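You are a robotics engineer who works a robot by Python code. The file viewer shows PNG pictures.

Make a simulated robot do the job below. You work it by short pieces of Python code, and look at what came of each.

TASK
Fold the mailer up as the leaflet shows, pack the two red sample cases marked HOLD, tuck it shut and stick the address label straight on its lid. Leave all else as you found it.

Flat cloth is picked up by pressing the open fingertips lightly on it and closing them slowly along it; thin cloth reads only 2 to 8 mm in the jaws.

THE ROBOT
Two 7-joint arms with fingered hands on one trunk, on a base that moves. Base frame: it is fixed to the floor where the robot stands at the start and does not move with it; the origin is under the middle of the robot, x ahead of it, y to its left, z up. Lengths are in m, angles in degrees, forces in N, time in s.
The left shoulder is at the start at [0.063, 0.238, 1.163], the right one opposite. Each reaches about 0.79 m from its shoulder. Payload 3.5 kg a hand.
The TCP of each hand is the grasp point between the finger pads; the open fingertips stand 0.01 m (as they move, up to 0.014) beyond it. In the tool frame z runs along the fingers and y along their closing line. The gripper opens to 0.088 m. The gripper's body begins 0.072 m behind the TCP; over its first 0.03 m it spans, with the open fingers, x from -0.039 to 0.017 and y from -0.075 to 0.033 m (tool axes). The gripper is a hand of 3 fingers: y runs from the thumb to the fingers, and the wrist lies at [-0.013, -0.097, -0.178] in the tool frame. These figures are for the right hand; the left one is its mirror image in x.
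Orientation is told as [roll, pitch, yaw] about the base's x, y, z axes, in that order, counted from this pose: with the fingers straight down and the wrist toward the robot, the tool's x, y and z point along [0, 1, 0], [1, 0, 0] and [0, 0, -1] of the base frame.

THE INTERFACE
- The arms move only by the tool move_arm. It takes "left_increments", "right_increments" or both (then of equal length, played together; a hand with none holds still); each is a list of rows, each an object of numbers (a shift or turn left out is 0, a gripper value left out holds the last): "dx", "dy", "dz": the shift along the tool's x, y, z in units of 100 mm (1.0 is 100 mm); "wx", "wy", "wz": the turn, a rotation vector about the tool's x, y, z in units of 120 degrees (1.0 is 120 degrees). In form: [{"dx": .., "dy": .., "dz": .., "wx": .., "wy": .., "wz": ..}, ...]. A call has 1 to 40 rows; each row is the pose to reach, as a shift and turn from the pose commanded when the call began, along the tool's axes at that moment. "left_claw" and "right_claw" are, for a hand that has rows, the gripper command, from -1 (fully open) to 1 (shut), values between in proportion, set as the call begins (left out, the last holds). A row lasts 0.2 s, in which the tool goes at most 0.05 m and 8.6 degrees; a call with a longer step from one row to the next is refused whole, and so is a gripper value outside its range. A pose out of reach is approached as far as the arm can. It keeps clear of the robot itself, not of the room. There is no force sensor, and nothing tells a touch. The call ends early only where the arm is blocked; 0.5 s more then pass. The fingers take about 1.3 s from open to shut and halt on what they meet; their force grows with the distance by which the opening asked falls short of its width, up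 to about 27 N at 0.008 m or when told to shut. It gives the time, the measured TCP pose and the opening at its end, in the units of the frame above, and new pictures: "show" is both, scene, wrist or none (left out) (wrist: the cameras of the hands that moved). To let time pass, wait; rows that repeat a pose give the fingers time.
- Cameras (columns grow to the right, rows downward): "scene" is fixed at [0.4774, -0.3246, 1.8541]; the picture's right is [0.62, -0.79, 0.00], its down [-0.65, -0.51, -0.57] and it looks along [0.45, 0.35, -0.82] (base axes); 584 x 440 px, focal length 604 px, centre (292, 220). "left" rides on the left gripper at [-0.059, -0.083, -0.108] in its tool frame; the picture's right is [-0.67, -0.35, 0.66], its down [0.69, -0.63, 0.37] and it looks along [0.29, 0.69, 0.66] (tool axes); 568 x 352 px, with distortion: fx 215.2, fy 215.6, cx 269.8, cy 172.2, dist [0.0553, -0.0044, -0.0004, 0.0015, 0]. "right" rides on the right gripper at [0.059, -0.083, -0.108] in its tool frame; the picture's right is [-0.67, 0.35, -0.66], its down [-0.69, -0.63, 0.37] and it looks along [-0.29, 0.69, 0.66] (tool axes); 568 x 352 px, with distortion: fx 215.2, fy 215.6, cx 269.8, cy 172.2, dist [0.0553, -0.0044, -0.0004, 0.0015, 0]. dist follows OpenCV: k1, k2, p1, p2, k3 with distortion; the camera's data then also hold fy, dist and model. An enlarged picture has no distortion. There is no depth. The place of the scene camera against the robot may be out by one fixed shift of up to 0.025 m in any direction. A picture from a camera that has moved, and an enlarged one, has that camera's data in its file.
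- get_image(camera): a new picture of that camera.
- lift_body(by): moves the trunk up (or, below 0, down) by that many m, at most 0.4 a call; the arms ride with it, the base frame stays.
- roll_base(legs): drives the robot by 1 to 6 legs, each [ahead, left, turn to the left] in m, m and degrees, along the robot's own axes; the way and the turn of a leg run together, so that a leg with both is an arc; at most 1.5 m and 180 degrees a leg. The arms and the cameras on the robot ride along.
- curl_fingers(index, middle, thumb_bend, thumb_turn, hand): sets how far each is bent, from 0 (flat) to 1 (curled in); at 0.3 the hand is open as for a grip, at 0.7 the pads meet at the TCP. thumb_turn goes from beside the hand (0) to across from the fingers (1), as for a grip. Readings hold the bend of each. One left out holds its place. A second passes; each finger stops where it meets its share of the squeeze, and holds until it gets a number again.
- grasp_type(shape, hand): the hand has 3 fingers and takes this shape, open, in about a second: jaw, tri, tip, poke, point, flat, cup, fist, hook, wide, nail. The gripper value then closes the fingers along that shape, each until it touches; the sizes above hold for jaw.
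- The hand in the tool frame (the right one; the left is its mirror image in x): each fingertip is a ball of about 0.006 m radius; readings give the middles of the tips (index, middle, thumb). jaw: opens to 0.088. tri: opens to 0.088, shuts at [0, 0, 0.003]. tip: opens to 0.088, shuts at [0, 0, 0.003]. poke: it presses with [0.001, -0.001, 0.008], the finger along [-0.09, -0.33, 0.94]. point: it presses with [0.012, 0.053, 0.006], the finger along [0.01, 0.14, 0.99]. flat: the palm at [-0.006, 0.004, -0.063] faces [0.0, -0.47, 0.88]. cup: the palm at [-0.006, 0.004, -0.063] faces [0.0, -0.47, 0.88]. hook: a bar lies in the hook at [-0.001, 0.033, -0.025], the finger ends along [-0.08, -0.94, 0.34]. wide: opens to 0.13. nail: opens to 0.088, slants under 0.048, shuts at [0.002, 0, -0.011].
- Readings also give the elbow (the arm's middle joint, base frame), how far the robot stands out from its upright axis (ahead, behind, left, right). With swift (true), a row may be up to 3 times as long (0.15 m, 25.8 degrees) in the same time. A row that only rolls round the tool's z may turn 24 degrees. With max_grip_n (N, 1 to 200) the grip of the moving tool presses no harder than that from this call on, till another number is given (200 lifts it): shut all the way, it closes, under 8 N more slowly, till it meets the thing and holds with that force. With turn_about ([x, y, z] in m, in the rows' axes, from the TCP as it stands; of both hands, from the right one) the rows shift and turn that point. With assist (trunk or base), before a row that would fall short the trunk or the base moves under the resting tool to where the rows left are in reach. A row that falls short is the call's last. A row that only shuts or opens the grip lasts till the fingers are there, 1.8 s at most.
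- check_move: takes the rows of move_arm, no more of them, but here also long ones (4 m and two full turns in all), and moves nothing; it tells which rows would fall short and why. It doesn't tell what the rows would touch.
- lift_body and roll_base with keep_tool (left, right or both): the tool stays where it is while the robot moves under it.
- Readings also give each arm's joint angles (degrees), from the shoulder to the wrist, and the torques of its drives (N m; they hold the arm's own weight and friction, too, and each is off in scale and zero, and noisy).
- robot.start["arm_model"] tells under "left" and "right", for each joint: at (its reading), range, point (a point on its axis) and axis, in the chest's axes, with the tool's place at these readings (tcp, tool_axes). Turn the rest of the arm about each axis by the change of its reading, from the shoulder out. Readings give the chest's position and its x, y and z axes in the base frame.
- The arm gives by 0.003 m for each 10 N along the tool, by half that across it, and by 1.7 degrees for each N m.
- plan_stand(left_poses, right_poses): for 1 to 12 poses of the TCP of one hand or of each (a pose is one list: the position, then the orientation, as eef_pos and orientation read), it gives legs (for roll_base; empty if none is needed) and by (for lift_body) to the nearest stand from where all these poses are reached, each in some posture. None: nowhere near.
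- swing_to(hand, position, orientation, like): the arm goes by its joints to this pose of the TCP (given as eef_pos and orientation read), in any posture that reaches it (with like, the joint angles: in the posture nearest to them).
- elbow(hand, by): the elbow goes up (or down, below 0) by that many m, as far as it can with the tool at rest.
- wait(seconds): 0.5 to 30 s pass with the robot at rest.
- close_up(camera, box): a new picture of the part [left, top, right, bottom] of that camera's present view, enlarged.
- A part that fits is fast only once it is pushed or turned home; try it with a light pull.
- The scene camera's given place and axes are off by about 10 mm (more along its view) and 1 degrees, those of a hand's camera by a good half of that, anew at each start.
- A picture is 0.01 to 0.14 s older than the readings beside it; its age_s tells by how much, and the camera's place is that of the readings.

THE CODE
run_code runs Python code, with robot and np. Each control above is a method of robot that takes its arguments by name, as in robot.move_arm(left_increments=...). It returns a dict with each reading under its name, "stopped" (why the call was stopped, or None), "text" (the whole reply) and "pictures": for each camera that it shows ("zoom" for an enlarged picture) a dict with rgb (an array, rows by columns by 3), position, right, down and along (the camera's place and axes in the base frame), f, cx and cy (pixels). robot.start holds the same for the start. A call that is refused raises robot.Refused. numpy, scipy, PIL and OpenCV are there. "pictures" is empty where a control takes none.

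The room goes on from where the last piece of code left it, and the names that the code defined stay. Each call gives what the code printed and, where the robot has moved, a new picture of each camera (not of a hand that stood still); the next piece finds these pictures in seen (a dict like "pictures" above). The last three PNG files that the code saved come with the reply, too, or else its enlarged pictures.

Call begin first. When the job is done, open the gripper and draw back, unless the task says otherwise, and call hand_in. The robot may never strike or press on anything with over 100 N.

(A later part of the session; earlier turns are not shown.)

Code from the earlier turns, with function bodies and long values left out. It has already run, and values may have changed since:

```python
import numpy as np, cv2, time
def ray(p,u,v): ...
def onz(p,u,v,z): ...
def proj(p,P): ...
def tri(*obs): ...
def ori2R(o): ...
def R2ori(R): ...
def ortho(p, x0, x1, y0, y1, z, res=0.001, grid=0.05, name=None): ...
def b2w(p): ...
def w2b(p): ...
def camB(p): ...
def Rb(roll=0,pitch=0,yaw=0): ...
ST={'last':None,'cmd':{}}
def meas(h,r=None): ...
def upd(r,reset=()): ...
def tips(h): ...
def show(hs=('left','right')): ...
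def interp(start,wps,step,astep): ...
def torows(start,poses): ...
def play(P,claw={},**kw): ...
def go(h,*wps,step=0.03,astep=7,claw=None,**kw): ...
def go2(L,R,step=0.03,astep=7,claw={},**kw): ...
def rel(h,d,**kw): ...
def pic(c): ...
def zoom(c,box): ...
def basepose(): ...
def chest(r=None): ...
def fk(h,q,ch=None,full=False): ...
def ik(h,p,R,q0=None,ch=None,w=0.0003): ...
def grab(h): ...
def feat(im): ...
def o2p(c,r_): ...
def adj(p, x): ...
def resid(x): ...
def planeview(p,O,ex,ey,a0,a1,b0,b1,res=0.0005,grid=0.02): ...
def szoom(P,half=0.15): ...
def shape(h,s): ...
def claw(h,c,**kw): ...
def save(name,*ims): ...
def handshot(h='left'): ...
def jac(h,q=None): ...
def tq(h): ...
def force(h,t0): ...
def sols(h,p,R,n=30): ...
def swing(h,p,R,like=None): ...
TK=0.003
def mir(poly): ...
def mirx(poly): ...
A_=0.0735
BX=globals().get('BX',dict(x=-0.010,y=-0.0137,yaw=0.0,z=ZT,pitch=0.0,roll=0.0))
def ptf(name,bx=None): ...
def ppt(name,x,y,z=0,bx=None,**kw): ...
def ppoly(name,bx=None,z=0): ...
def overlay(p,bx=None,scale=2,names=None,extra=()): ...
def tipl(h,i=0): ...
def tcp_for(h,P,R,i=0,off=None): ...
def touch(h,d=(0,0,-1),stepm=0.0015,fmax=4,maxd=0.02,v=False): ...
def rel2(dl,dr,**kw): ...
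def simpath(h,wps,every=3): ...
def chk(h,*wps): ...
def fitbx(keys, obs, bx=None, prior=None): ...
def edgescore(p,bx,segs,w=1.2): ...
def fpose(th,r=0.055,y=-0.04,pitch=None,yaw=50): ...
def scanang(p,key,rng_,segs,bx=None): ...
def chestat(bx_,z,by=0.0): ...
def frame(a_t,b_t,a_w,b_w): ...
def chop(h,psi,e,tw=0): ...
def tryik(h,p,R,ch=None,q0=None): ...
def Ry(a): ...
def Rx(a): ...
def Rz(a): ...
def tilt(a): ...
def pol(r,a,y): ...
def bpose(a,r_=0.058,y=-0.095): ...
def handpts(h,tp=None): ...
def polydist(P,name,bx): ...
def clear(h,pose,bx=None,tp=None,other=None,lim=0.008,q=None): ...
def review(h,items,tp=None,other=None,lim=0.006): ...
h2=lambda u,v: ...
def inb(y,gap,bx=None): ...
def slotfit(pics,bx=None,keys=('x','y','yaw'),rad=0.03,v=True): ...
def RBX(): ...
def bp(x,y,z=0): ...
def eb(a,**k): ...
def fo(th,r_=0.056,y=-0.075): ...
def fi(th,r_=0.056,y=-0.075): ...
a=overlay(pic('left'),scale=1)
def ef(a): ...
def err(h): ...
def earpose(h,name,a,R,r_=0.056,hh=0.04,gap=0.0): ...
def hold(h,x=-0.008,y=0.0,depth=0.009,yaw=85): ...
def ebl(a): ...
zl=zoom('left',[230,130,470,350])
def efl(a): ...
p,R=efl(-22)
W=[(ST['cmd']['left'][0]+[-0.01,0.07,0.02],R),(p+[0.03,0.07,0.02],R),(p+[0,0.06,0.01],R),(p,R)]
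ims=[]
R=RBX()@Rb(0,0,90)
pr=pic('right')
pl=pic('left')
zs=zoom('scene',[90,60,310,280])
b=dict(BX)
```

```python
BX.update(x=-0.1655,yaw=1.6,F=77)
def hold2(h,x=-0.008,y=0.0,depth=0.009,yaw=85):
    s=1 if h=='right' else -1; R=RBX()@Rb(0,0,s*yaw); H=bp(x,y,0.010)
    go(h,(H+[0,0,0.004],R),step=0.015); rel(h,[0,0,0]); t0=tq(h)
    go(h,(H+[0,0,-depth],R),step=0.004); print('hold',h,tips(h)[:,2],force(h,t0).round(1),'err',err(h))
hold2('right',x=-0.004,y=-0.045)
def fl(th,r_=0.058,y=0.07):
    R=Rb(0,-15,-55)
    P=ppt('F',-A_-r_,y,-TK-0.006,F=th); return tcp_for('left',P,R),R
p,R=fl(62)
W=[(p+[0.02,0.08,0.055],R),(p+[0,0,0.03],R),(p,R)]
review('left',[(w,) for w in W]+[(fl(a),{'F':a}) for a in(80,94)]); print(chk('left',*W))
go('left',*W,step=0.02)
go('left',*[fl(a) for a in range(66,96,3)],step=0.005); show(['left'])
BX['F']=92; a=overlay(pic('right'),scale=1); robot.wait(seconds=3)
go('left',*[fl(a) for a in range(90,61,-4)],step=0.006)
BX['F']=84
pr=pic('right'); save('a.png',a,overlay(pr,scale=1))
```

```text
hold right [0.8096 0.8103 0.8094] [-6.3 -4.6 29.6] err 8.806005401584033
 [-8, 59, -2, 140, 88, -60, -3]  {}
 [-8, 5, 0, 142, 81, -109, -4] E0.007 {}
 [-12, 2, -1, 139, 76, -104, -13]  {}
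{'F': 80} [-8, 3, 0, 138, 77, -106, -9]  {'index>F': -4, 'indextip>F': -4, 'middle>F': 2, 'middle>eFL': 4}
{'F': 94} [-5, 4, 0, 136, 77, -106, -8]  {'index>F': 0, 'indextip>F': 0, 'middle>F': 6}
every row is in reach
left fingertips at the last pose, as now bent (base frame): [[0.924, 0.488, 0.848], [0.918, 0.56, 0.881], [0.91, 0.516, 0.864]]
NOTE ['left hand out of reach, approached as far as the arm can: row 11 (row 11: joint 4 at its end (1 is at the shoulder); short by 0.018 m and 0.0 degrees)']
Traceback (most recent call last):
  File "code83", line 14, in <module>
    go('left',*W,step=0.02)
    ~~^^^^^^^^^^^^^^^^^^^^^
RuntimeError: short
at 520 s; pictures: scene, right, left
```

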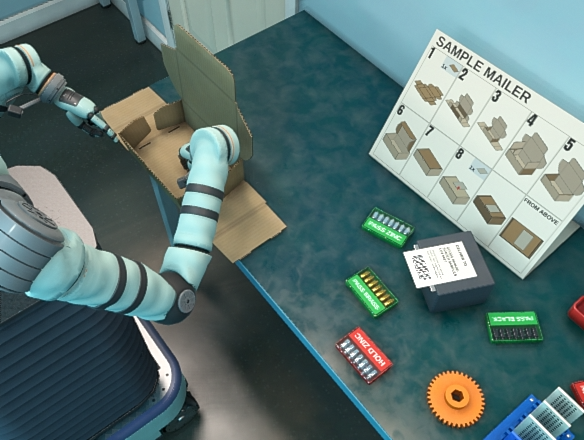

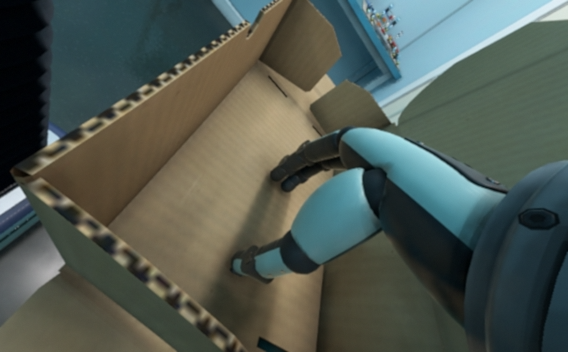

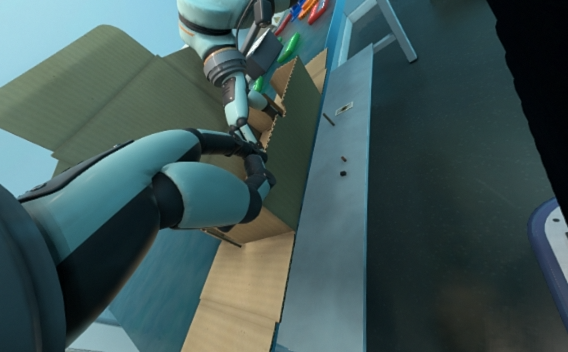

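```python
rel('right',[0,0,0.03],step=0.006)
r=upd(robot.roll_base(legs=[[-0.055,0,0]],keep_tool='both'),('left','right'))
r=upd(robot.lift_body(by=0.04,keep_tool='both'),('left','right')); print(basepose(),chest()[0]); show()
hold2('right',x=-0.004,y=-0.045,depth=0.008)
def fl(th,r_=0.058,y=0.07):
    R=Rb(0,-15,-55)
    P=ppt('F',-A_-r_,y,-TK-0.006,F=th); return tcp_for('left',P,R),R
p,R=fl(62)
W=[(p+[0,0,0.03],R),(p,R)]
review('left',[(w,) for w in W]+[(fl(a),{'F':a}) for a in(80,94)]); print(chk('left',*W))
go('left',*W,step=0.02)
go('left',*[fl(a) for a in range(66,94,3)],step=0.005); show(['left'])
BX['F']=92; a=overlay(pic('right'),scale=1); robot.wait(seconds=3)
go('left',*[fl(a) for a in range(90,61,-4)],step=0.006)
BX['F']=84
pr=pic('right'); save('a.png',a,overlay(pr,scale=1))
```

```text
[-0.6506  0.0023  0.2   ] [-0.651   0.0027  1.1988]
left p [-0.2882  0.1509  0.8696] ori [ -0.5 -15.  -54.8] err mm [0. 0. 0.] deg 0.0 w 0.0808 q [-1.5, 12.3, -0.8, 127.1, 78.6, -96.2, -10.1] elb [-0.623  0.307  0.899]
right p [-0.1689 -0.0245  0.8304] ori [ 0.3  0.3 86.4] err mm [0. 0. 0.] deg 0.0 w 0.0631 q [39.6, 12.1, -23.4, 78.8, 84.8, -97.7, -22.6] elb [-0.412 -0.266  0.967]
hold right [0.8102 0.8098 0.8092] [-5.9 -2.2 18.5] err 8.791783483130114
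 [-2, 10, -3, 126, 74, -95, -11]  {}
 [-4, 8, -3, 122, 72, -90, -19]  {}
{'F': 80} [0, 8, -3, 120, 73, -92, -17]  {'index>F': -4, 'indextip>F': -4, 'middle>F': 2, 'middle>eFL': 4}
{'F': 94} [2, 9, -2, 118, 73, -92, -16]  {'index>F': 0, 'indextip>F': 0, 'middle>F': 6}
every row is in reach
left fingertips at the last pose, as now bent (base frame): [[0.923, 0.49, 0.849], [0.917, 0.562, 0.881], [0.909, 0.518, 0.864]]
left p [-0.2658  0.1365  0.8472] ori [ -0.  -14.9 -54.9] err mm [-1.5  0.6  2.1] deg 0.1 w 0.0 q [1.9, 14.5, -5.8, 119.8, 73.6, -87.2, -13.5] elb [-0.601  0.312  0.901]
at 536 s; pictures: scene, left, a.png
```

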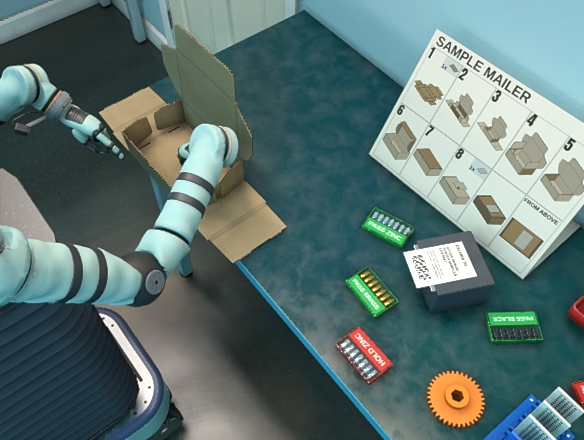

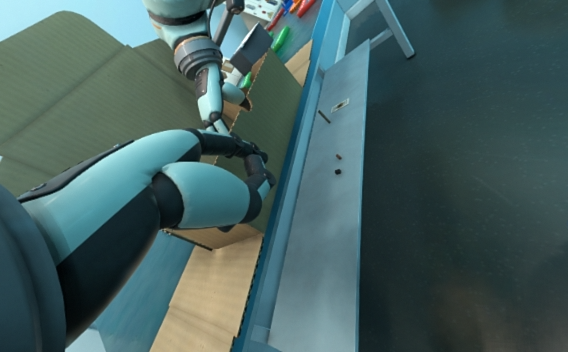

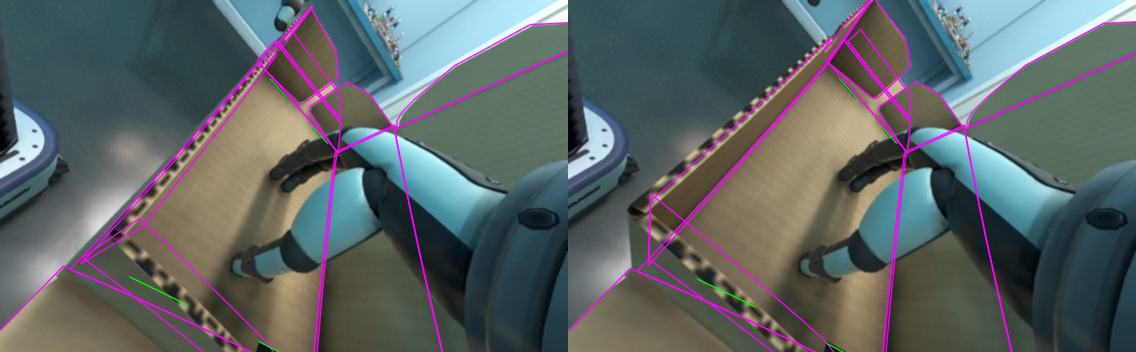

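```python
def sidepose(h,o,r_=0.063):
    s=1 if h=='left' else -1; nm='oL' if h=='left' else 'oR'
    x=np.interp(o,[18,45,80],[-0.062,-0.045,-0.01]); pitch=np.interp(o,[10,45,90],[-48,-35,-18]); yaw=np.interp(o,[20,80],[45,80])
    R=RBX()@Rb(0,pitch,-s*yaw); P=ppt(nm,x,s*(0.115+r_),-(TK+0.006),**{nm:o}); return tcp_for(h,P,R),R
p,R=sidepose('left',-14)
W=[(p+[-0.035,0.0,0.06],R),(p+[-0.035,0.0,0],R),(p,R)]
review('left',[(w,) for w in W]+[(sidepose('left',a),{'oL':a}) for a in(0,10,20,30,45,60,75,88)]); print(chk('left',*W,*[sidepose('left',a) for a in(0,30,60,88)]))
```

```text
[-12, 1, 19, 100, 115, -77, -72]  {}
 [-8, 0, 22, 84, 119, -80, -83]  {}
 [-2, 1, 22, 80, 118, -78, -83]  {'index>oL': -4, 'indextip>oL': 0, 'index>sL': -3, 'indextip>sL': 2, 'index>iL': 0}
{'oL': 0} [-3, 1, 22, 83, 117, -78, -80]  {'index>oL': -2, 'indextip>oL': -7, 'index>sL': -1, 'indextip>sL': -1, 'index>iL': 4, 'indextip>iL': 4, 'middle>iL': 3}
{'oL': 10} [-4, 2, 21, 86, 116, -78, -78]  {'index>oL': -3, 'indextip>oL': -7, 'index>sL': -3, 'indextip>sL': -3, 'index>iL': 2, 'indextip>iL': 2}
{'oL': 20} [-5, 2, 20, 93, 110, -76, -71]  {'index>oL': -4, 'indextip>oL': -6, 'index>sL': -4, 'indextip>sL': -4, 'index>iL': -1, 'indextip>iL': 0}
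{'oL': 30} [-2, 7, 17, 93, 108, -79, -63]  {'index>oL': -3, 'indextip>oL': -5, 'index>sL': -6, 'indextip>sL': -6, 'index>iL': -4, 'indextip>iL': -3}
{'oL': 45} [3, 15, 13, 93, 108, -84, -54]  {'index>oL': -1, 'indextip>oL': -4, 'index>sL': -7, 'indextip>sL': -7, 'index>iL': -7, 'indextip>iL': -5}
{'oL': 60} [11, 21, 7, 89, 110, -90, -48]  {'index>oL': 0, 'indextip>oL': -3, 'index>sL': -5, 'indextip>sL': -5, 'index>iL': -5, 'indextip>iL': -5}
{'oL': 75} [20, 25, 2, 84, 111, -97, -44]  {'indextip>eFL': 5, 'index>oL': 2, 'indextip>oL': -1, 'index>sL': -2, 'indextip>sL': -2, 'index>iL': -2, 'indextip>iL': -2}
{'oL': 88} [24, 26, -2, 84, 109, -99, -40]  {'indextip>eFL': -5, 'index>oL': 4, 'indextip>oL': 0, 'index>sL': 0, 'indextip>sL': 0, 'index>iL': 0, 'indextip>iL': 0}
every row is in reach
left fingertips at the last pose, as now bent (base frame): [[1.029, 0.522, 0.864], [1.052, 0.592, 0.892], [1.028, 0.554, 0.878]]
at 536 s; pictures: scene
```

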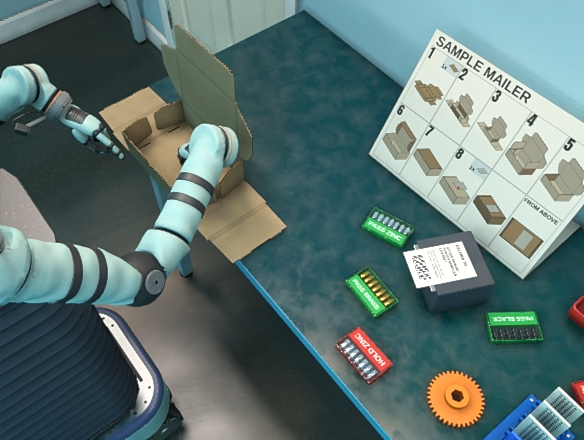

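```python
def sidepose(h,o,r_=0.061):
    s=1 if h=='left' else -1; nm='oL' if h=='left' else 'oR'
    x=np.interp(o,[22,50,80],[-0.061,-0.048,-0.01]); pitch=np.interp(o,[10,50,90],[-52,-42,-22]); yaw=np.interp(o,[20,80],[40,80])
    R=RBX()@Rb(0,pitch,-s*yaw); P=ppt(nm,x,s*(0.115+r_),-(TK+0.006),**{nm:o}); return tcp_for(h,P,R),R
p,R=sidepose('left',-20)
W=[(p+[-0.04,0.0,0.06],R),(p+[-0.04,0.0,0],R),(p,R)]
review('left',[(w,) for w in W]+[(sidepose('left',a),{'oL':a}) for a in(20,35,50,65,88)])
go('left',*W[:2],step=0.02); go('left',W[2],step=0.01); print(tips('left')[0])
go('left',*[sidepose('left',a) for a in range(-15,31,5)],step=0.006); print(err('left'))
BX['oL']=35; a=overlay(pic('right'),scale=1)
go('left',*[sidepose('left',a) for a in range(35,61,5)],step=0.006); show()
BX['oL']=62
save('a.png',a,overlay(pic('right'),scale=1)); zs=zoom('scene',[80,40,260,220]); save('b.png',overlay(zs))
```

```text
[-14, -4, 21, 98, 118, -76, -79]  {}
 [-9, -5, 24, 82, 123, -80, -91]  {}
 [-2, -3, 24, 77, 121, -77, -91]  {'index>oL': 1, 'indextip>oL': 6, 'index>sL': 3}
{'oL': 20} [-6, -2, 22, 91, 114, -73, -79]  {'index>oL': -5, 'indextip>oL': -6, 'index>sL': -5, 'indextip>sL': -5, 'index>iL': -1, 'indextip>iL': 1}
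{'oL': 35} [-2, 6, 18, 91, 114, -78, -69]  {'index>oL': -4, 'indextip>oL': -4, 'index>sL': -7, 'indextip>sL': -7, 'index>iL': -7, 'indextip>iL': -2}
{'oL': 50} [3, 13, 13, 89, 116, -84, -62]  {'index>oL': -2, 'indextip>oL': -2, 'index>sL': -5, 'indextip>sL': -5, 'index>iL': -3, 'indextip>iL': -3}
{'oL': 65} [12, 20, 7, 85, 116, -90, -54]  {'index>oL': 0, 'indextip>oL': -1, 'index>sL': -2, 'indextip>sL': -2, 'index>iL': -1, 'indextip>iL': -1}
{'oL': 88} [24, 25, -1, 81, 112, -97, -45]  {'indextip>eFL': -5, 'index>oL': 3, 'indextip>oL': 0, 'index>sL': 2, 'indextip>sL': 2, 'index>iL': 2, 'indextip>iL': 2}
[-0.2336  0.1894  0.774 ]
1.2112012877408629
left p [-0.2142  0.2165  0.8189] ori [  0.  -36.9 -65.1] err mm [-1.8  1.   1. ] deg 0.1 w 0.0001 q [8.7, 37.4, -11.1, 87.0, 129.6, -64.9, -68.2] elb [-0.558  0.42   0.954]
right p [-0.1691 -0.0233  0.8121] ori [-0.3 -0.3 86.3] err mm [-0.8  1.4  8.1] deg 0.5 w 0.0626 q [39.2, 12.1, -24.7, 75.9, 83.5, -93.0, -26.9] elb [-0.416 -0.265  0.965]
at 545 s; pictures: scene, left, a.png, b.png
```

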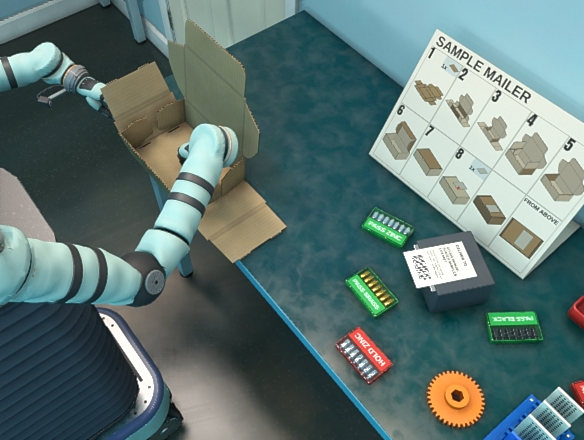

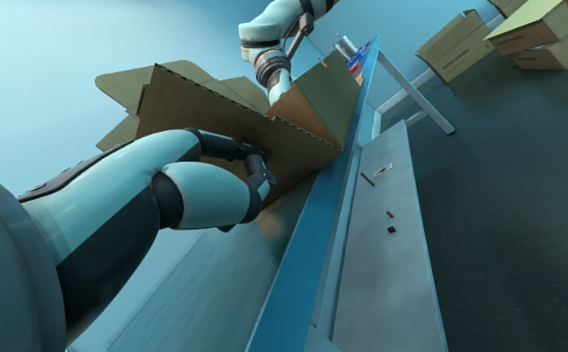

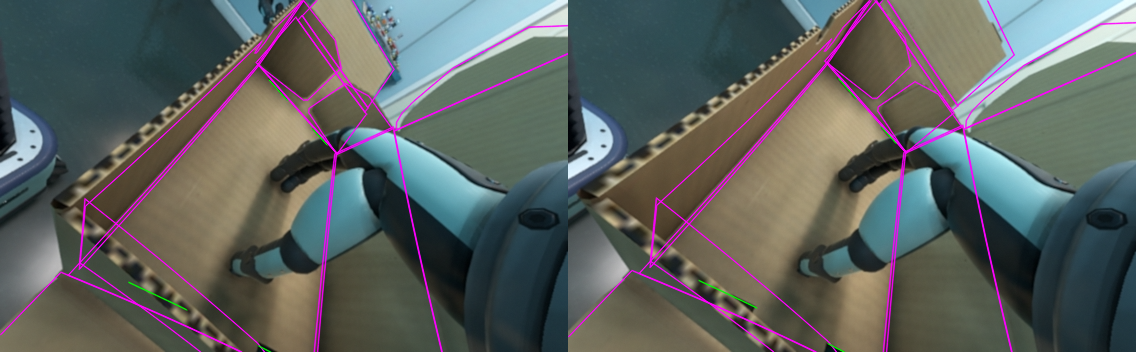

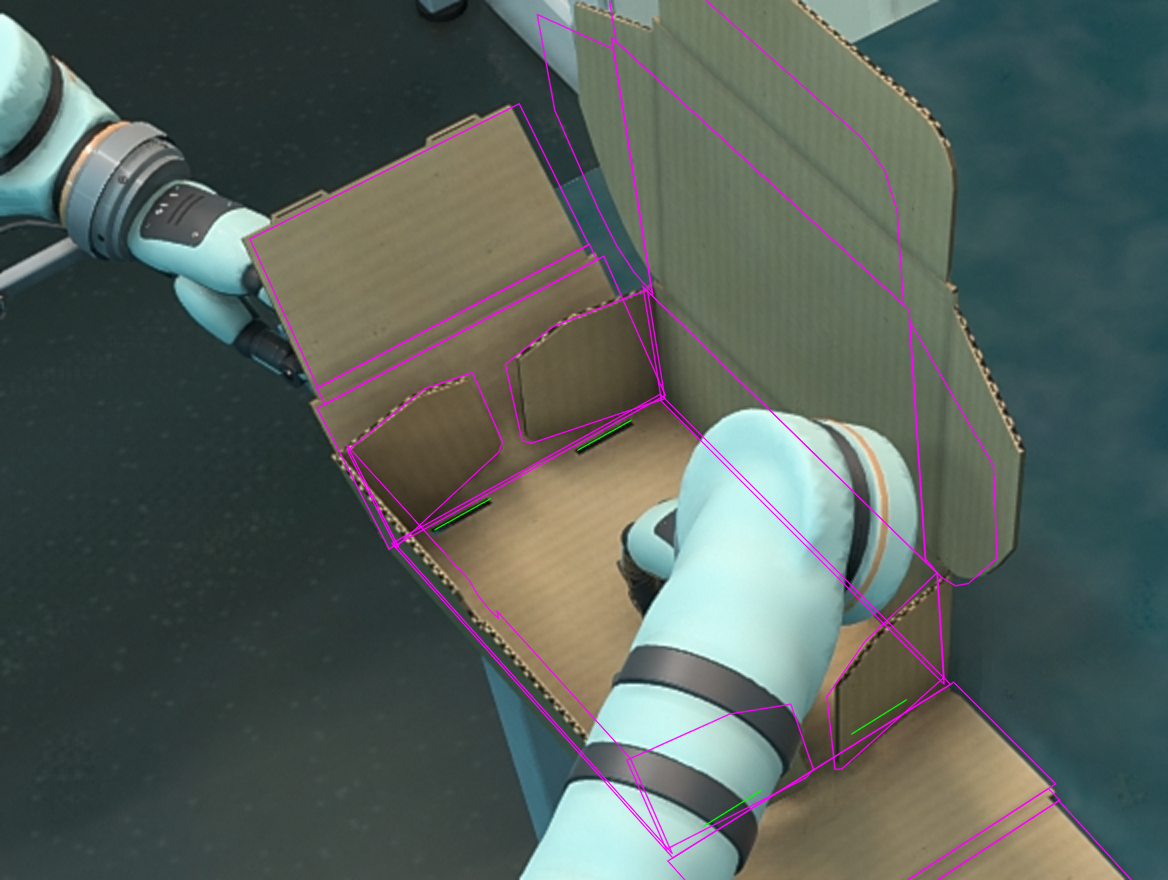

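```python
go('left',*[sidepose('left',a) for a in range(63,91,3)],step=0.005); show(['left'])
BX.update(oL=89,F=79,B=84,eFL=89,eBL=89)
save('a.png',overlay(pic('right'),scale=1),overlay(pic('left'),scale=1)); zs=zoom('scene',[80,40,260,220]); save('b.png',overlay(zs))
```

```text
left p [-0.1786  0.193   0.844 ] ori [ -0.1 -22.1 -78.5] err mm [-1.   0.7  1.4] deg 0.2 w 0.0001 q [27.0, 43.2, -23.8, 83.2, 123.9, -73.9, -53.0] elb [-0.475  0.427  0.998]
at 549 s; pictures: scene, right, left, a.png, b.png
```

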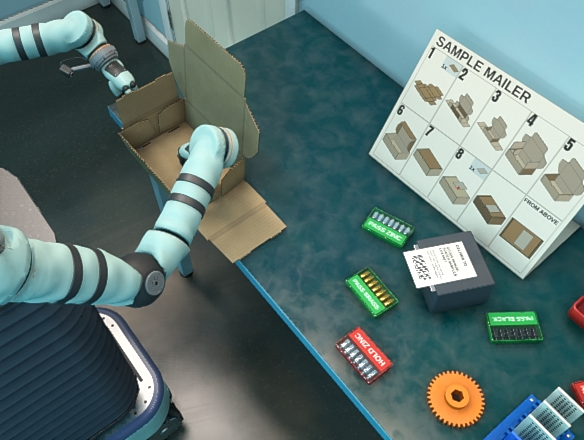

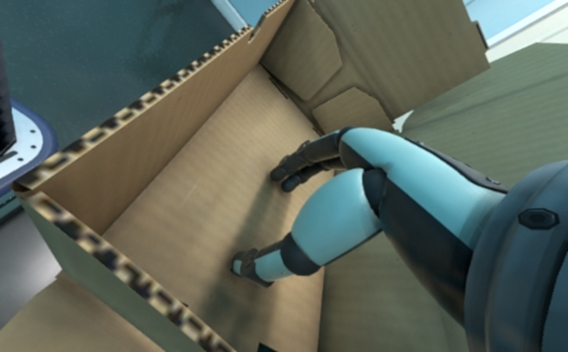

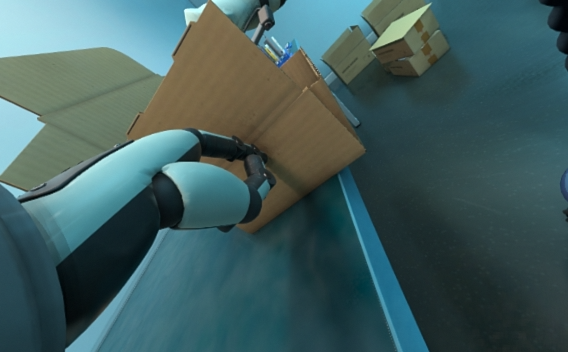

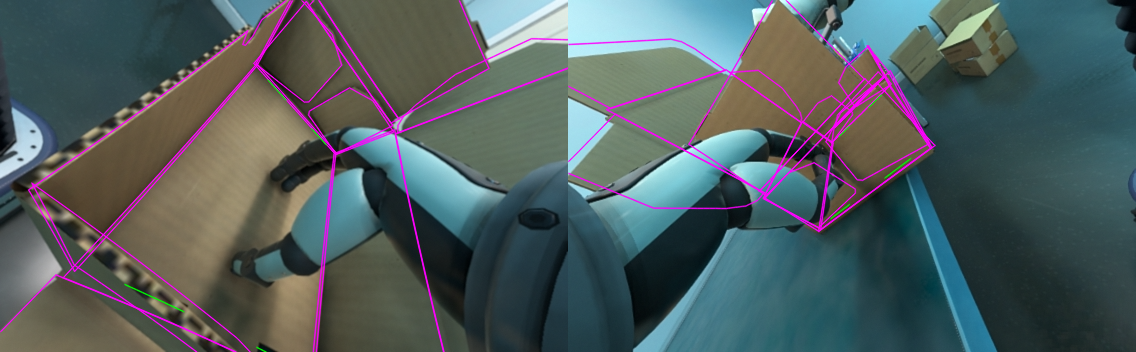

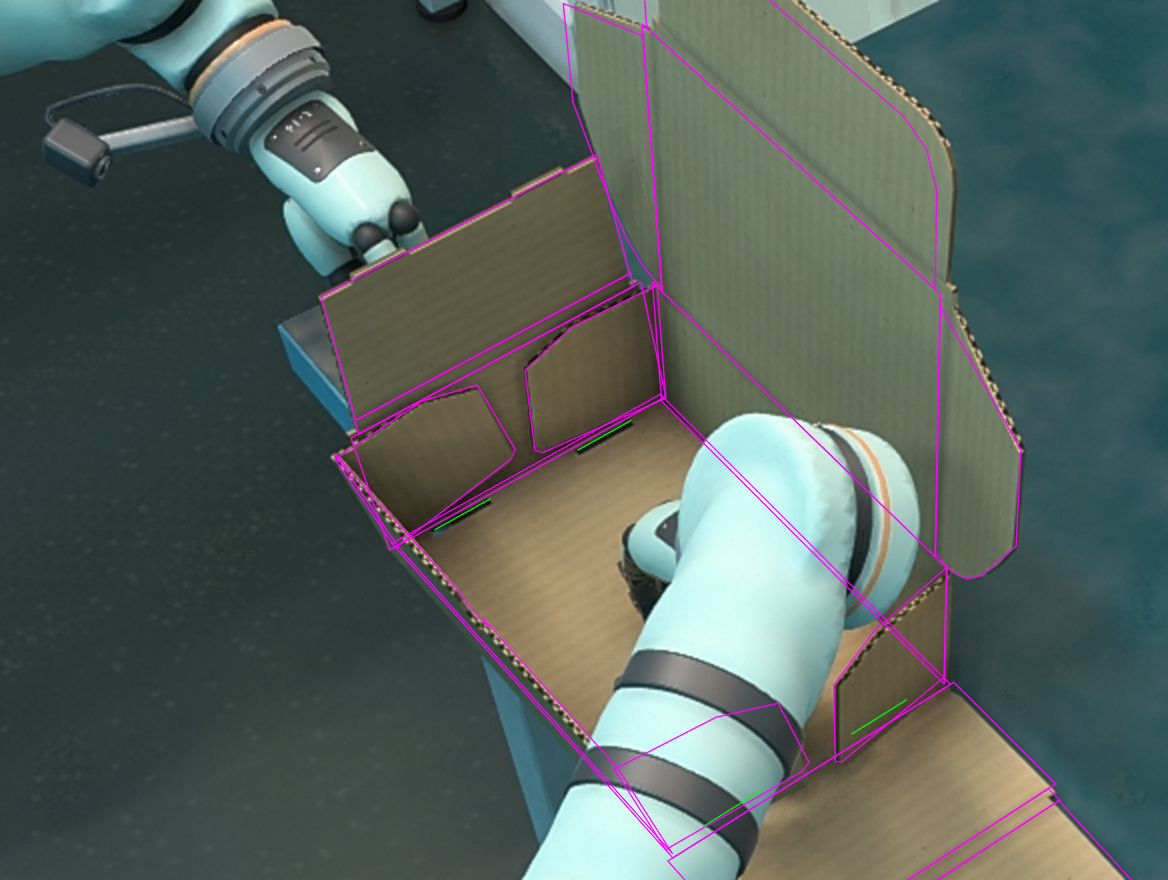

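```python
BX.update(oL=90,F=78,B=83,lid=-1)
shape('left','jaw'); upd(robot.wait(seconds=0.5)); print(ST['last']['left_fingertips'],tips('left'))
def fm(h): return (tipl(h,0)+tipl(h,1))/2
def innerpt(s,phi,r_,o=90,x=0.0):
    n='L' if s>0 else 'R'
    return ppt('i'+n,x,s*(0.196+r_),-(TK+0.006),**{'o'+n:o,'s'+n:phi/2,'i'+n:phi/2})
def rollpose(h,phi,r_=0.05,pitch=None,off=None,x=-0.005):
    s=1 if h=='left' else -1
    if pitch is None: pitch=np.interp(phi,[0,90,120,150,180],[-25,-32,-15,0,5])
    R=RBX()@Rb(0,pitch,-s*90); return innerpt(s,phi,r_,x=x)-R@(fm(h) if off is None else off),R
items=[(rollpose('left',0,-0.015),{}),(rollpose('left',0,0.03),{})]+[(rollpose('left',f),{'sL':f/2,'iL':f/2}) for f in(10,30,60,90,105)]
review('left',items)
```

```text
[[-0.0055, 0.0471, 0.0038], [0.0089, 0.0487, 0.0031], [0.0003, -0.0497, 0.0016]] [[-0.1751  0.1477  0.8579]
 [-0.1608  0.1494  0.8591]
 [-0.1875  0.2376  0.8235]]
{} [33, 40, -25, 74, 134, -86, -58]  {'indextip>eFL': 3, 'middletip>eBL': 6, 'indextip>oL': 1, 'middletip>oL': -1, 'index>sL': 3, 'indextip>sL': 2, 'middle>sL': 3, 'middletip>sL': 1, 'index>iL': 3, 'indextip>iL': 3, 'middle>iL': 2, 'middletip>iL': 2}
{} [34, 44, -25, 80, 136, -86, -52]  {'index>iL': 3, 'indextip>iL': 1, 'middle>iL': 2, 'middletip>iL': -1}
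{'sL': 5.0, 'iL': 5.0} [35, 45, -25, 83, 136, -85, -49]  {'indextip>iL': 0, 'middle>iL': 6, 'middletip>iL': 0}
{'sL': 15.0, 'iL': 15.0} [35, 43, -25, 83, 134, -83, -50]  {'indextip>iL': 0, 'middletip>iL': 0}
{'sL': 30.0, 'iL': 30.0} [34, 38, -26, 80, 133, -81, -53]  {'indextip>iL': 0, 'middletip>iL': 0}
{'sL': 45.0, 'iL': 45.0} [33, 34, -25, 75, 133, -81, -58]  {'indextip>iL': -1, 'middletip>iL': 1}
{'sL': 52.5, 'iL': 52.5} [35, 36, -29, 79, 125, -79, -52]  {'indextip>iL': -1, 'middletip>iL': 1}
at 550 s; pictures: scene, right, left
```

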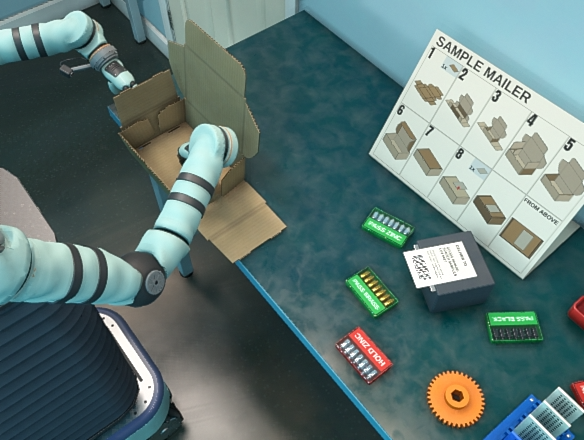

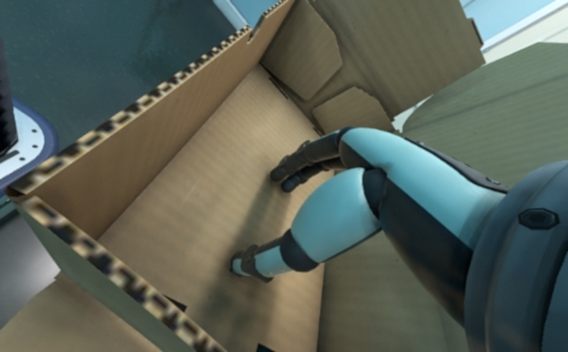

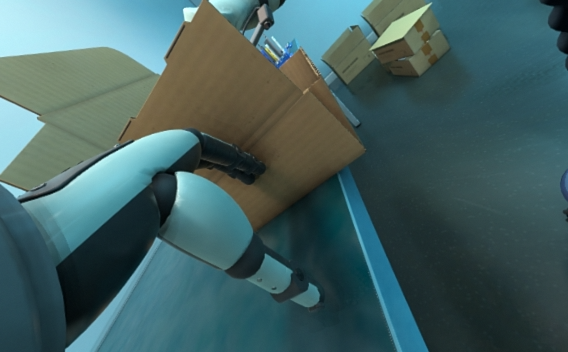

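```python
go('left',rollpose('left',0,-0.015),rollpose('left',2,0.02),rollpose('left',8,0.042),step=0.006)
go('left',*[rollpose('left',f,0.046) for f in range(14,51,6)],step=0.006); print(err('left'))
BX.update(sL=25,iL=25); a=overlay(zoom('right',[230,0,450,180]),scale=1); c=overlay(zoom('scene',[90,60,220,190]),scale=1)
go('left',*[rollpose('left',f,0.05) for f in range(55,91,5)],step=0.006); print(err('left'))
BX.update(sL=45,iL=45); b=overlay(zoom('right',[230,0,450,180]),scale=1); d=overlay(zoom('scene',[90,60,220,190]),scale=1)
save('a.png',a,b); save('b.png',c,d); save('c.png',overlay(pic('left')))
```

```text
2.5012760716166995
2.7257045188754554
at 560 s; pictures: scene, left, a.png, b.png, c.png
```

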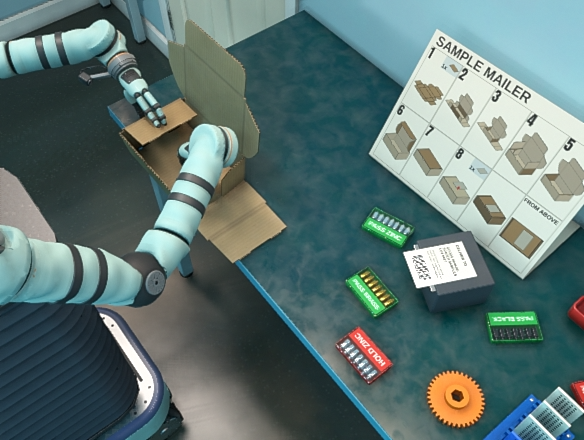

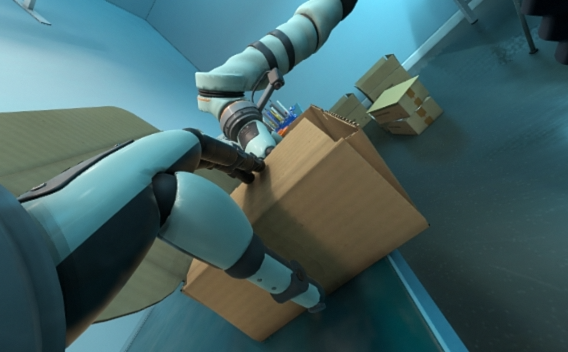

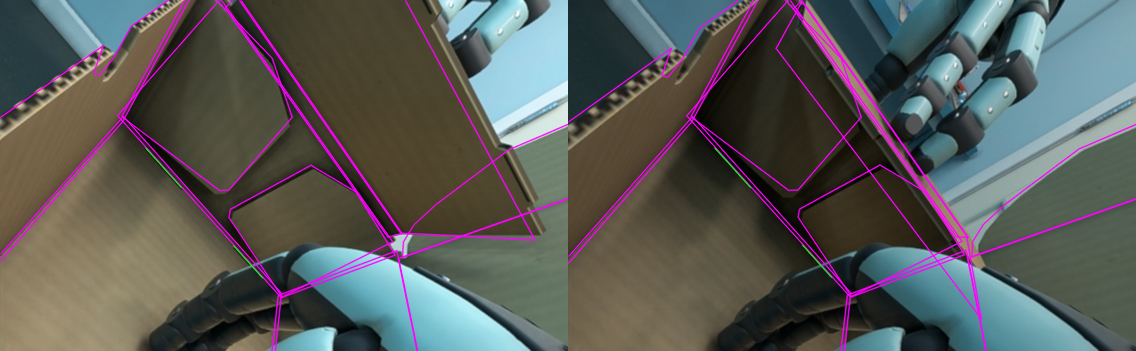

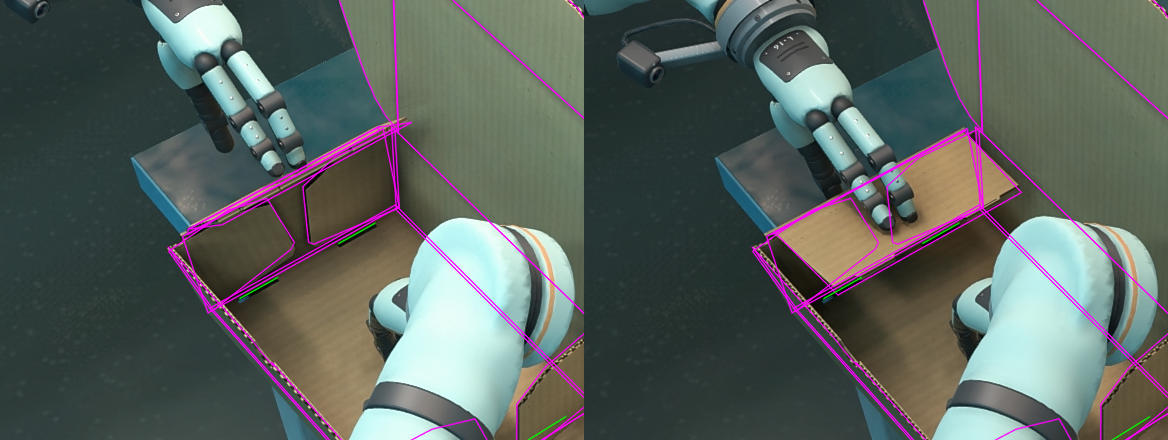

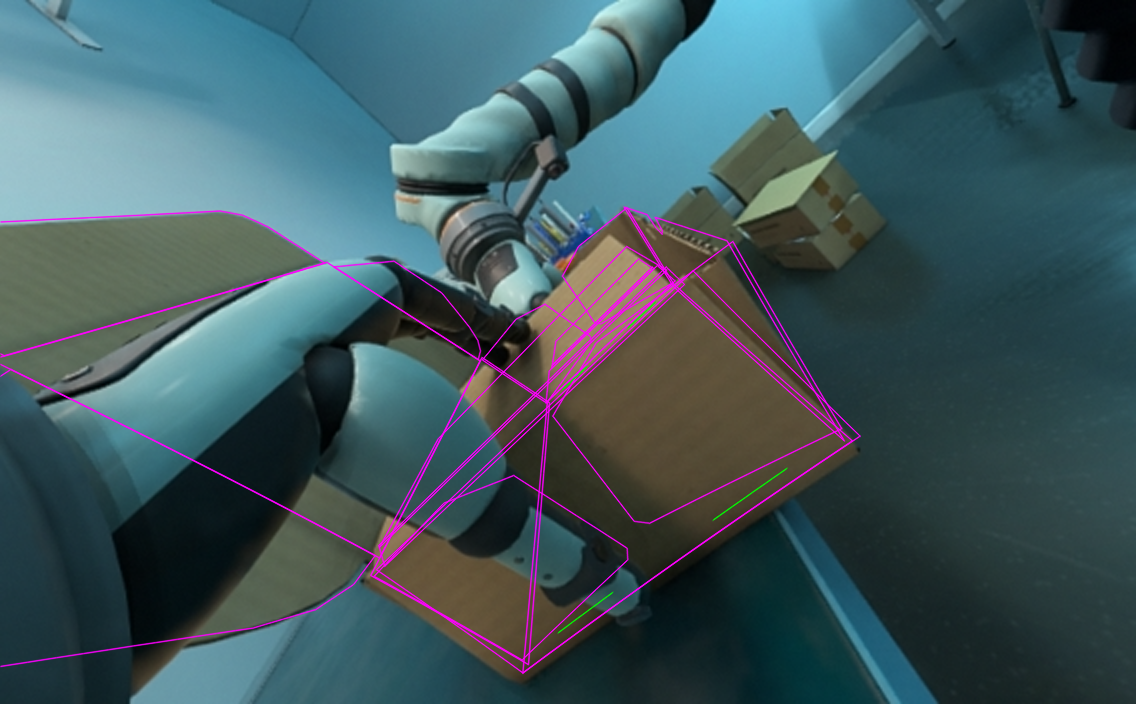

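```python
def pinchpose(h,phi,r_=0.05,x=-0.005,ty=0.1220,ht=None):
    s=1 if h=='left' else -1
    Pf=innerpt(s,phi,r_,x=x)
    if ht is None: ht=np.interp(phi,[90,120,150,180],[0.04,0.04,0.033,0.024])
    Pt=bp(x,s*ty,ht); d=Pf-Pt; L=np.linalg.norm(d); y=d/L
    xx=RBX()@np.array([float(s),0,0]); xx-=y*(y@xx); xx/=np.linalg.norm(xx); R=np.array([xx,y,np.cross(xx,y)]).T
    c=1-2*(L-0.012)/0.088
    return ((Pf+Pt)/2-R@[0,0,0.003],R),float(np.clip(c,-1,1)),L
for f in(90,100,120,135,150,165,180):
    pose,c,L=pinchpose('left',f); tp=[[-0.005,L/2,0.003],[0.009,L/2,0.003],[0,-L/2,0.003]]
    print(f,R2ori(pose[1]).round(0),round(c,2),round(L,4),clear('left',pose,{**BX,'sL':f/2,'iL':f/2},tp,lim=0.003))
ims=[];ims2=[]
for f in(92,100,108,116,123,130,137):
    pose,c,L=pinchpose('left',f)
    go('left',pose,pose,claw=c,step=0.005,max_grip_n=15); print(f,'err %.1f'%err('left'),'w',ST['last']['left_grip_width'],round(L-0.012,4))
    if f in(108,137):
        BX.update(sL=f/2,iL=f/2); ims.append(overlay(zoom('right',[230,0,450,180]),scale=1)); ims2.append(overlay(zoom('scene',[90,60,220,190]),scale=1))
    if err('left')>6: break
save('a.png',*ims); save('b.png',*ims2); save('c.png',overlay(pic('left'),names=['oL','iL','F']))
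```

```text
90 [  0. -35. -88.] -0.48 0.0769 {'thumbtip>eFL': 3, 'thumbtip>oL': -1, 'indextip>iL': 0, 'middletip>iL': 0}
100 [  0. -29. -88.] -0.38 0.0728 {'thumbtip>eFL': 3, 'thumbtip>oL': -1, 'indextip>iL': 0, 'middletip>iL': 0}
120 [  0. -16. -88.] -0.17 0.0633 {'thumbtip>eFL': 3, 'thumbtip>oL': -1, 'indextip>iL': 0, 'middletip>iL': 0}
135 [  0.  -8. -88.] 0.01 0.0556 {'thumbtip>eFL': 2, 'thumbtip>oL': -1, 'indextip>iL': 0, 'middletip>iL': 0}
150 [ -0.  -1. -88.] 0.22 0.0462 {'thumbtip>eFL': 2, 'thumbtip>oL': -1, 'indextip>iL': 0, 'middletip>iL': 0}
165 [  0.   4. -88.] 0.47 0.0352 {'thumbtip>eFL': 2, 'thumbtip>oL': -1, 'indextip>iL': 0, 'middletip>iL': 0}
180 [  0.   6. -88.] 0.76 0.0226 {'thumbtip>eFL': 1, 'thumbtip>oL': -1, 'indextip>iL': 0, 'middletip>iL': 0}
92 err 2.8 w 0.0666 0.0642
100 err 2.5 w 0.0622 0.0608
108 err 3.5 w 0.0544 0.0572
116 err 3.7 w 0.0528 0.0533
123 err 2.4 w 0.0447 0.0499
130 err 2.7 w 0.0469 0.0464
137 err 2.6 w 0.0382 0.0425
at 566 s; pictures: scene, left, a.png, b.png, c.png
```

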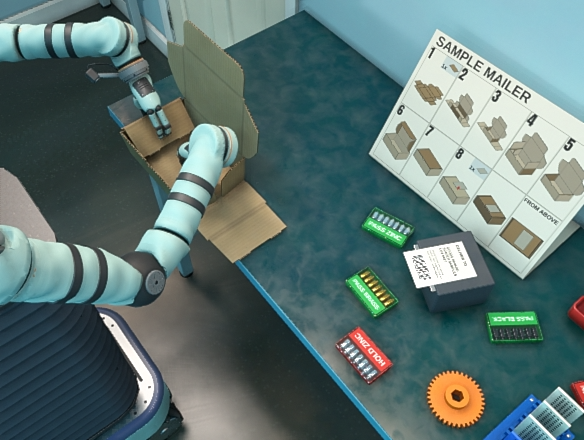

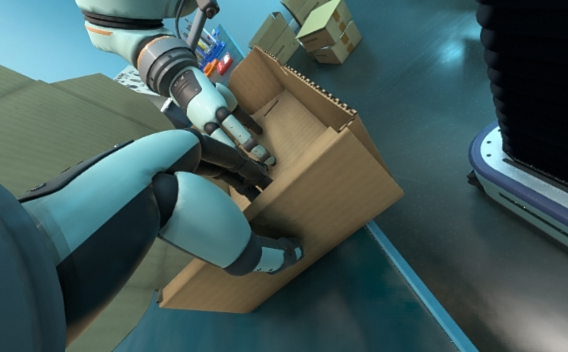

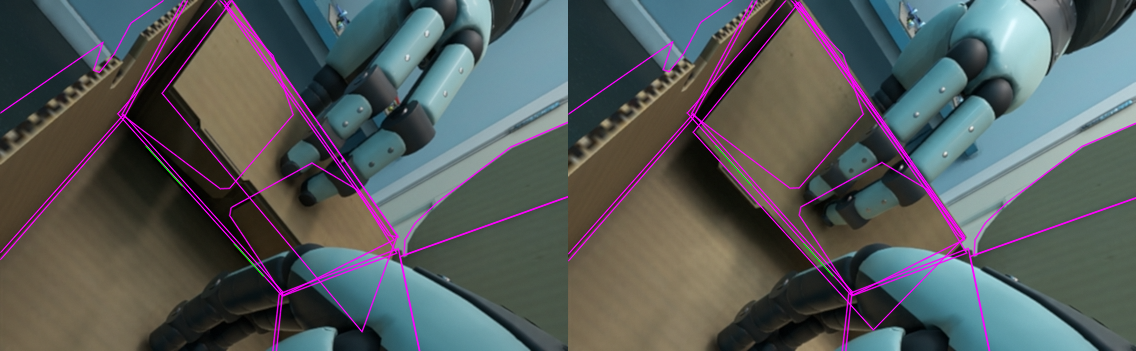

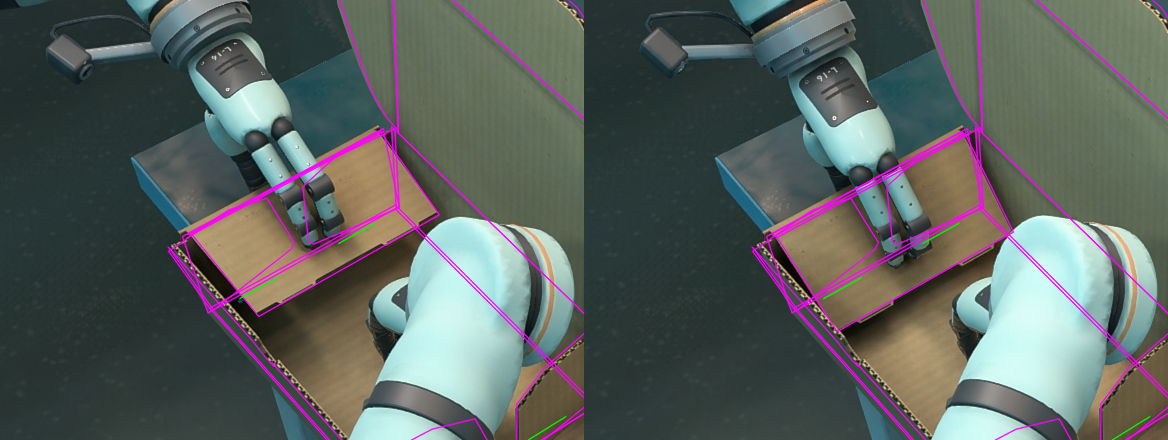

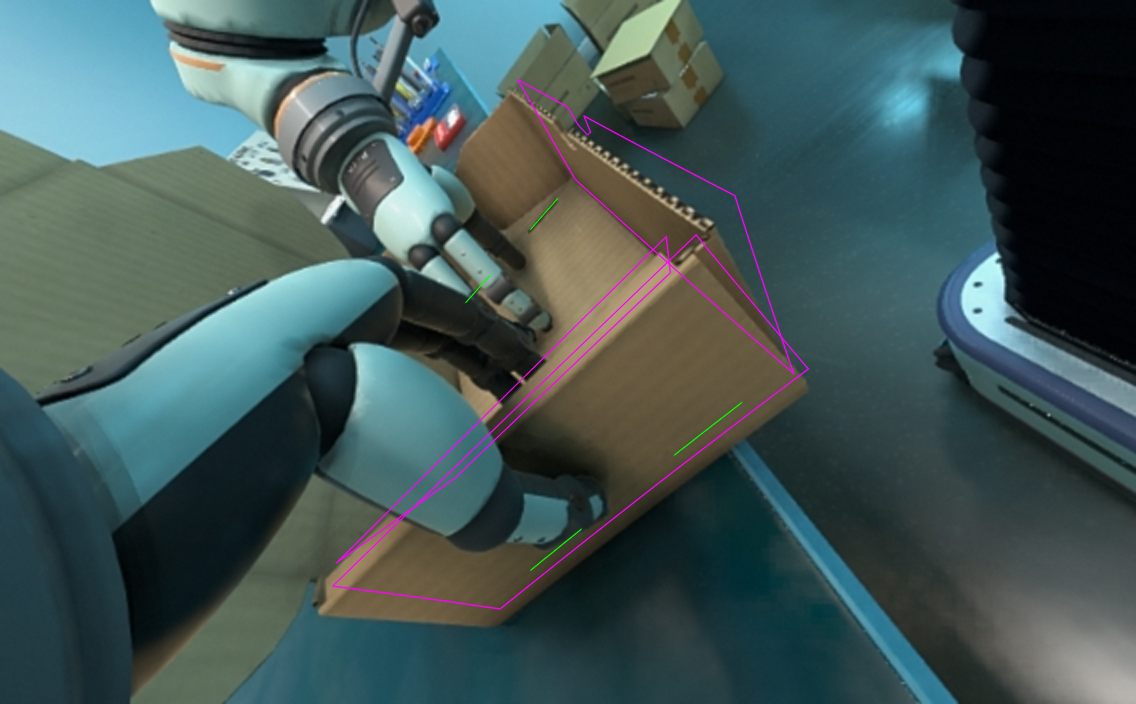

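```python
ims=[];ims2=[]
for f in(144,151,158,165,172,180):
    pose,c,L=pinchpose('left',f)
    go('left',pose,pose,claw=c,step=0.005,max_grip_n=20); print(f,'err %.1f'%err('left'),'w',ST['last']['left_grip_width'],round(L-0.012,4))
    if f in(165,180):
        BX.update(sL=f/2,iL=f/2); ims.append(zoom('right',[250,20,390,160])['rgb']); ims2.append(zoom('scene',[110,100,200,170])['rgb'])
    if err('left')>7: break
print(tips('left')-bp(0,0,0))
save('a.png',*ims); save('b.png',*ims2)
```

```text
144 err 2.2 w 0.0385 0.0382
151 err 1.9 w 0.0327 0.0336
158 err 1.8 w 0.026 0.0286
165 err 3.6 w 0.0212 0.0232
172 err 2.6 w 0.0186 0.0175
180 err 3.6 w 0.0144 0.0106
[[-0.0123  0.1017  0.0263]
 [ 0.0005  0.1013  0.0278]
 [-0.0081  0.1196  0.0294]]
at 572 s; pictures: scene, left, a.png, b.png
```

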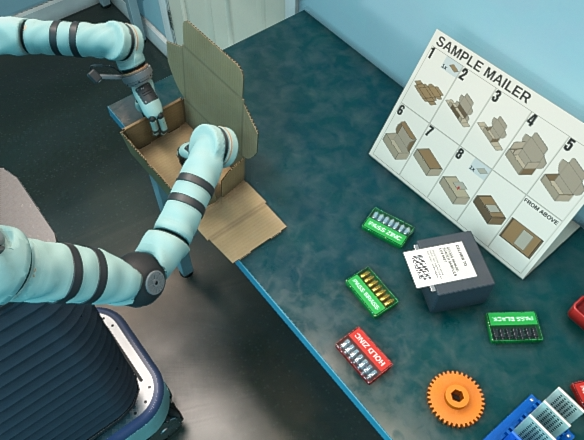

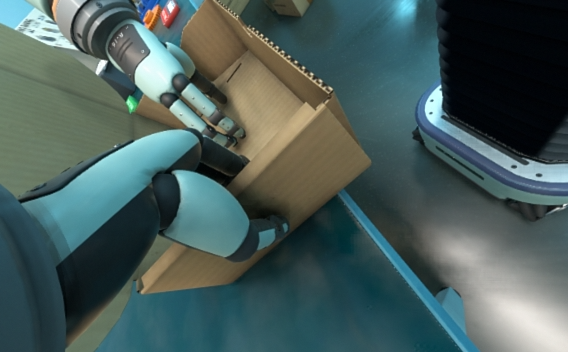

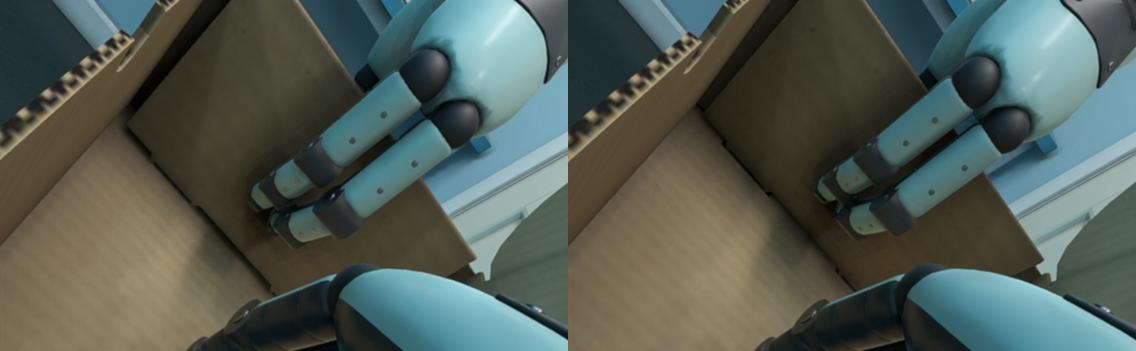

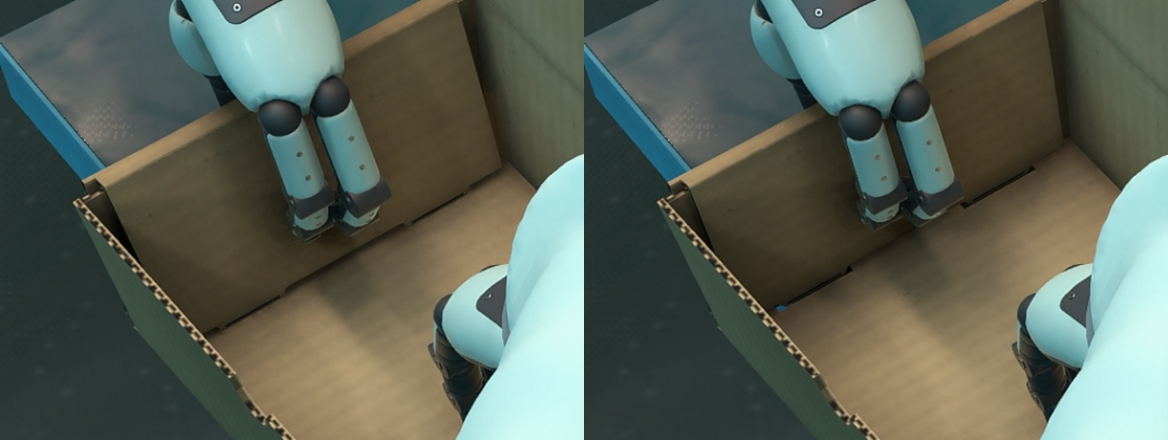

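```python
go('left',(None,None),(None,None),claw=1,max_grip_n=22); rel('left',[0,0,0]); print(ST['last']['left_grip_width'])
a=zoom('scene',[120,110,195,165])['rgb']
claw('left',0.5); rel('left',[0,0,0]); claw('left',0.1); robot.wait(seconds=1)
b=zoom('scene',[120,110,195,165])['rgb']
save('a.png',a,b); save('b.png',zoom('right',[250,20,390,160])['rgb'])
```

```text
0.0096
at 577 s; pictures: scene, left, a.png, b.png
```

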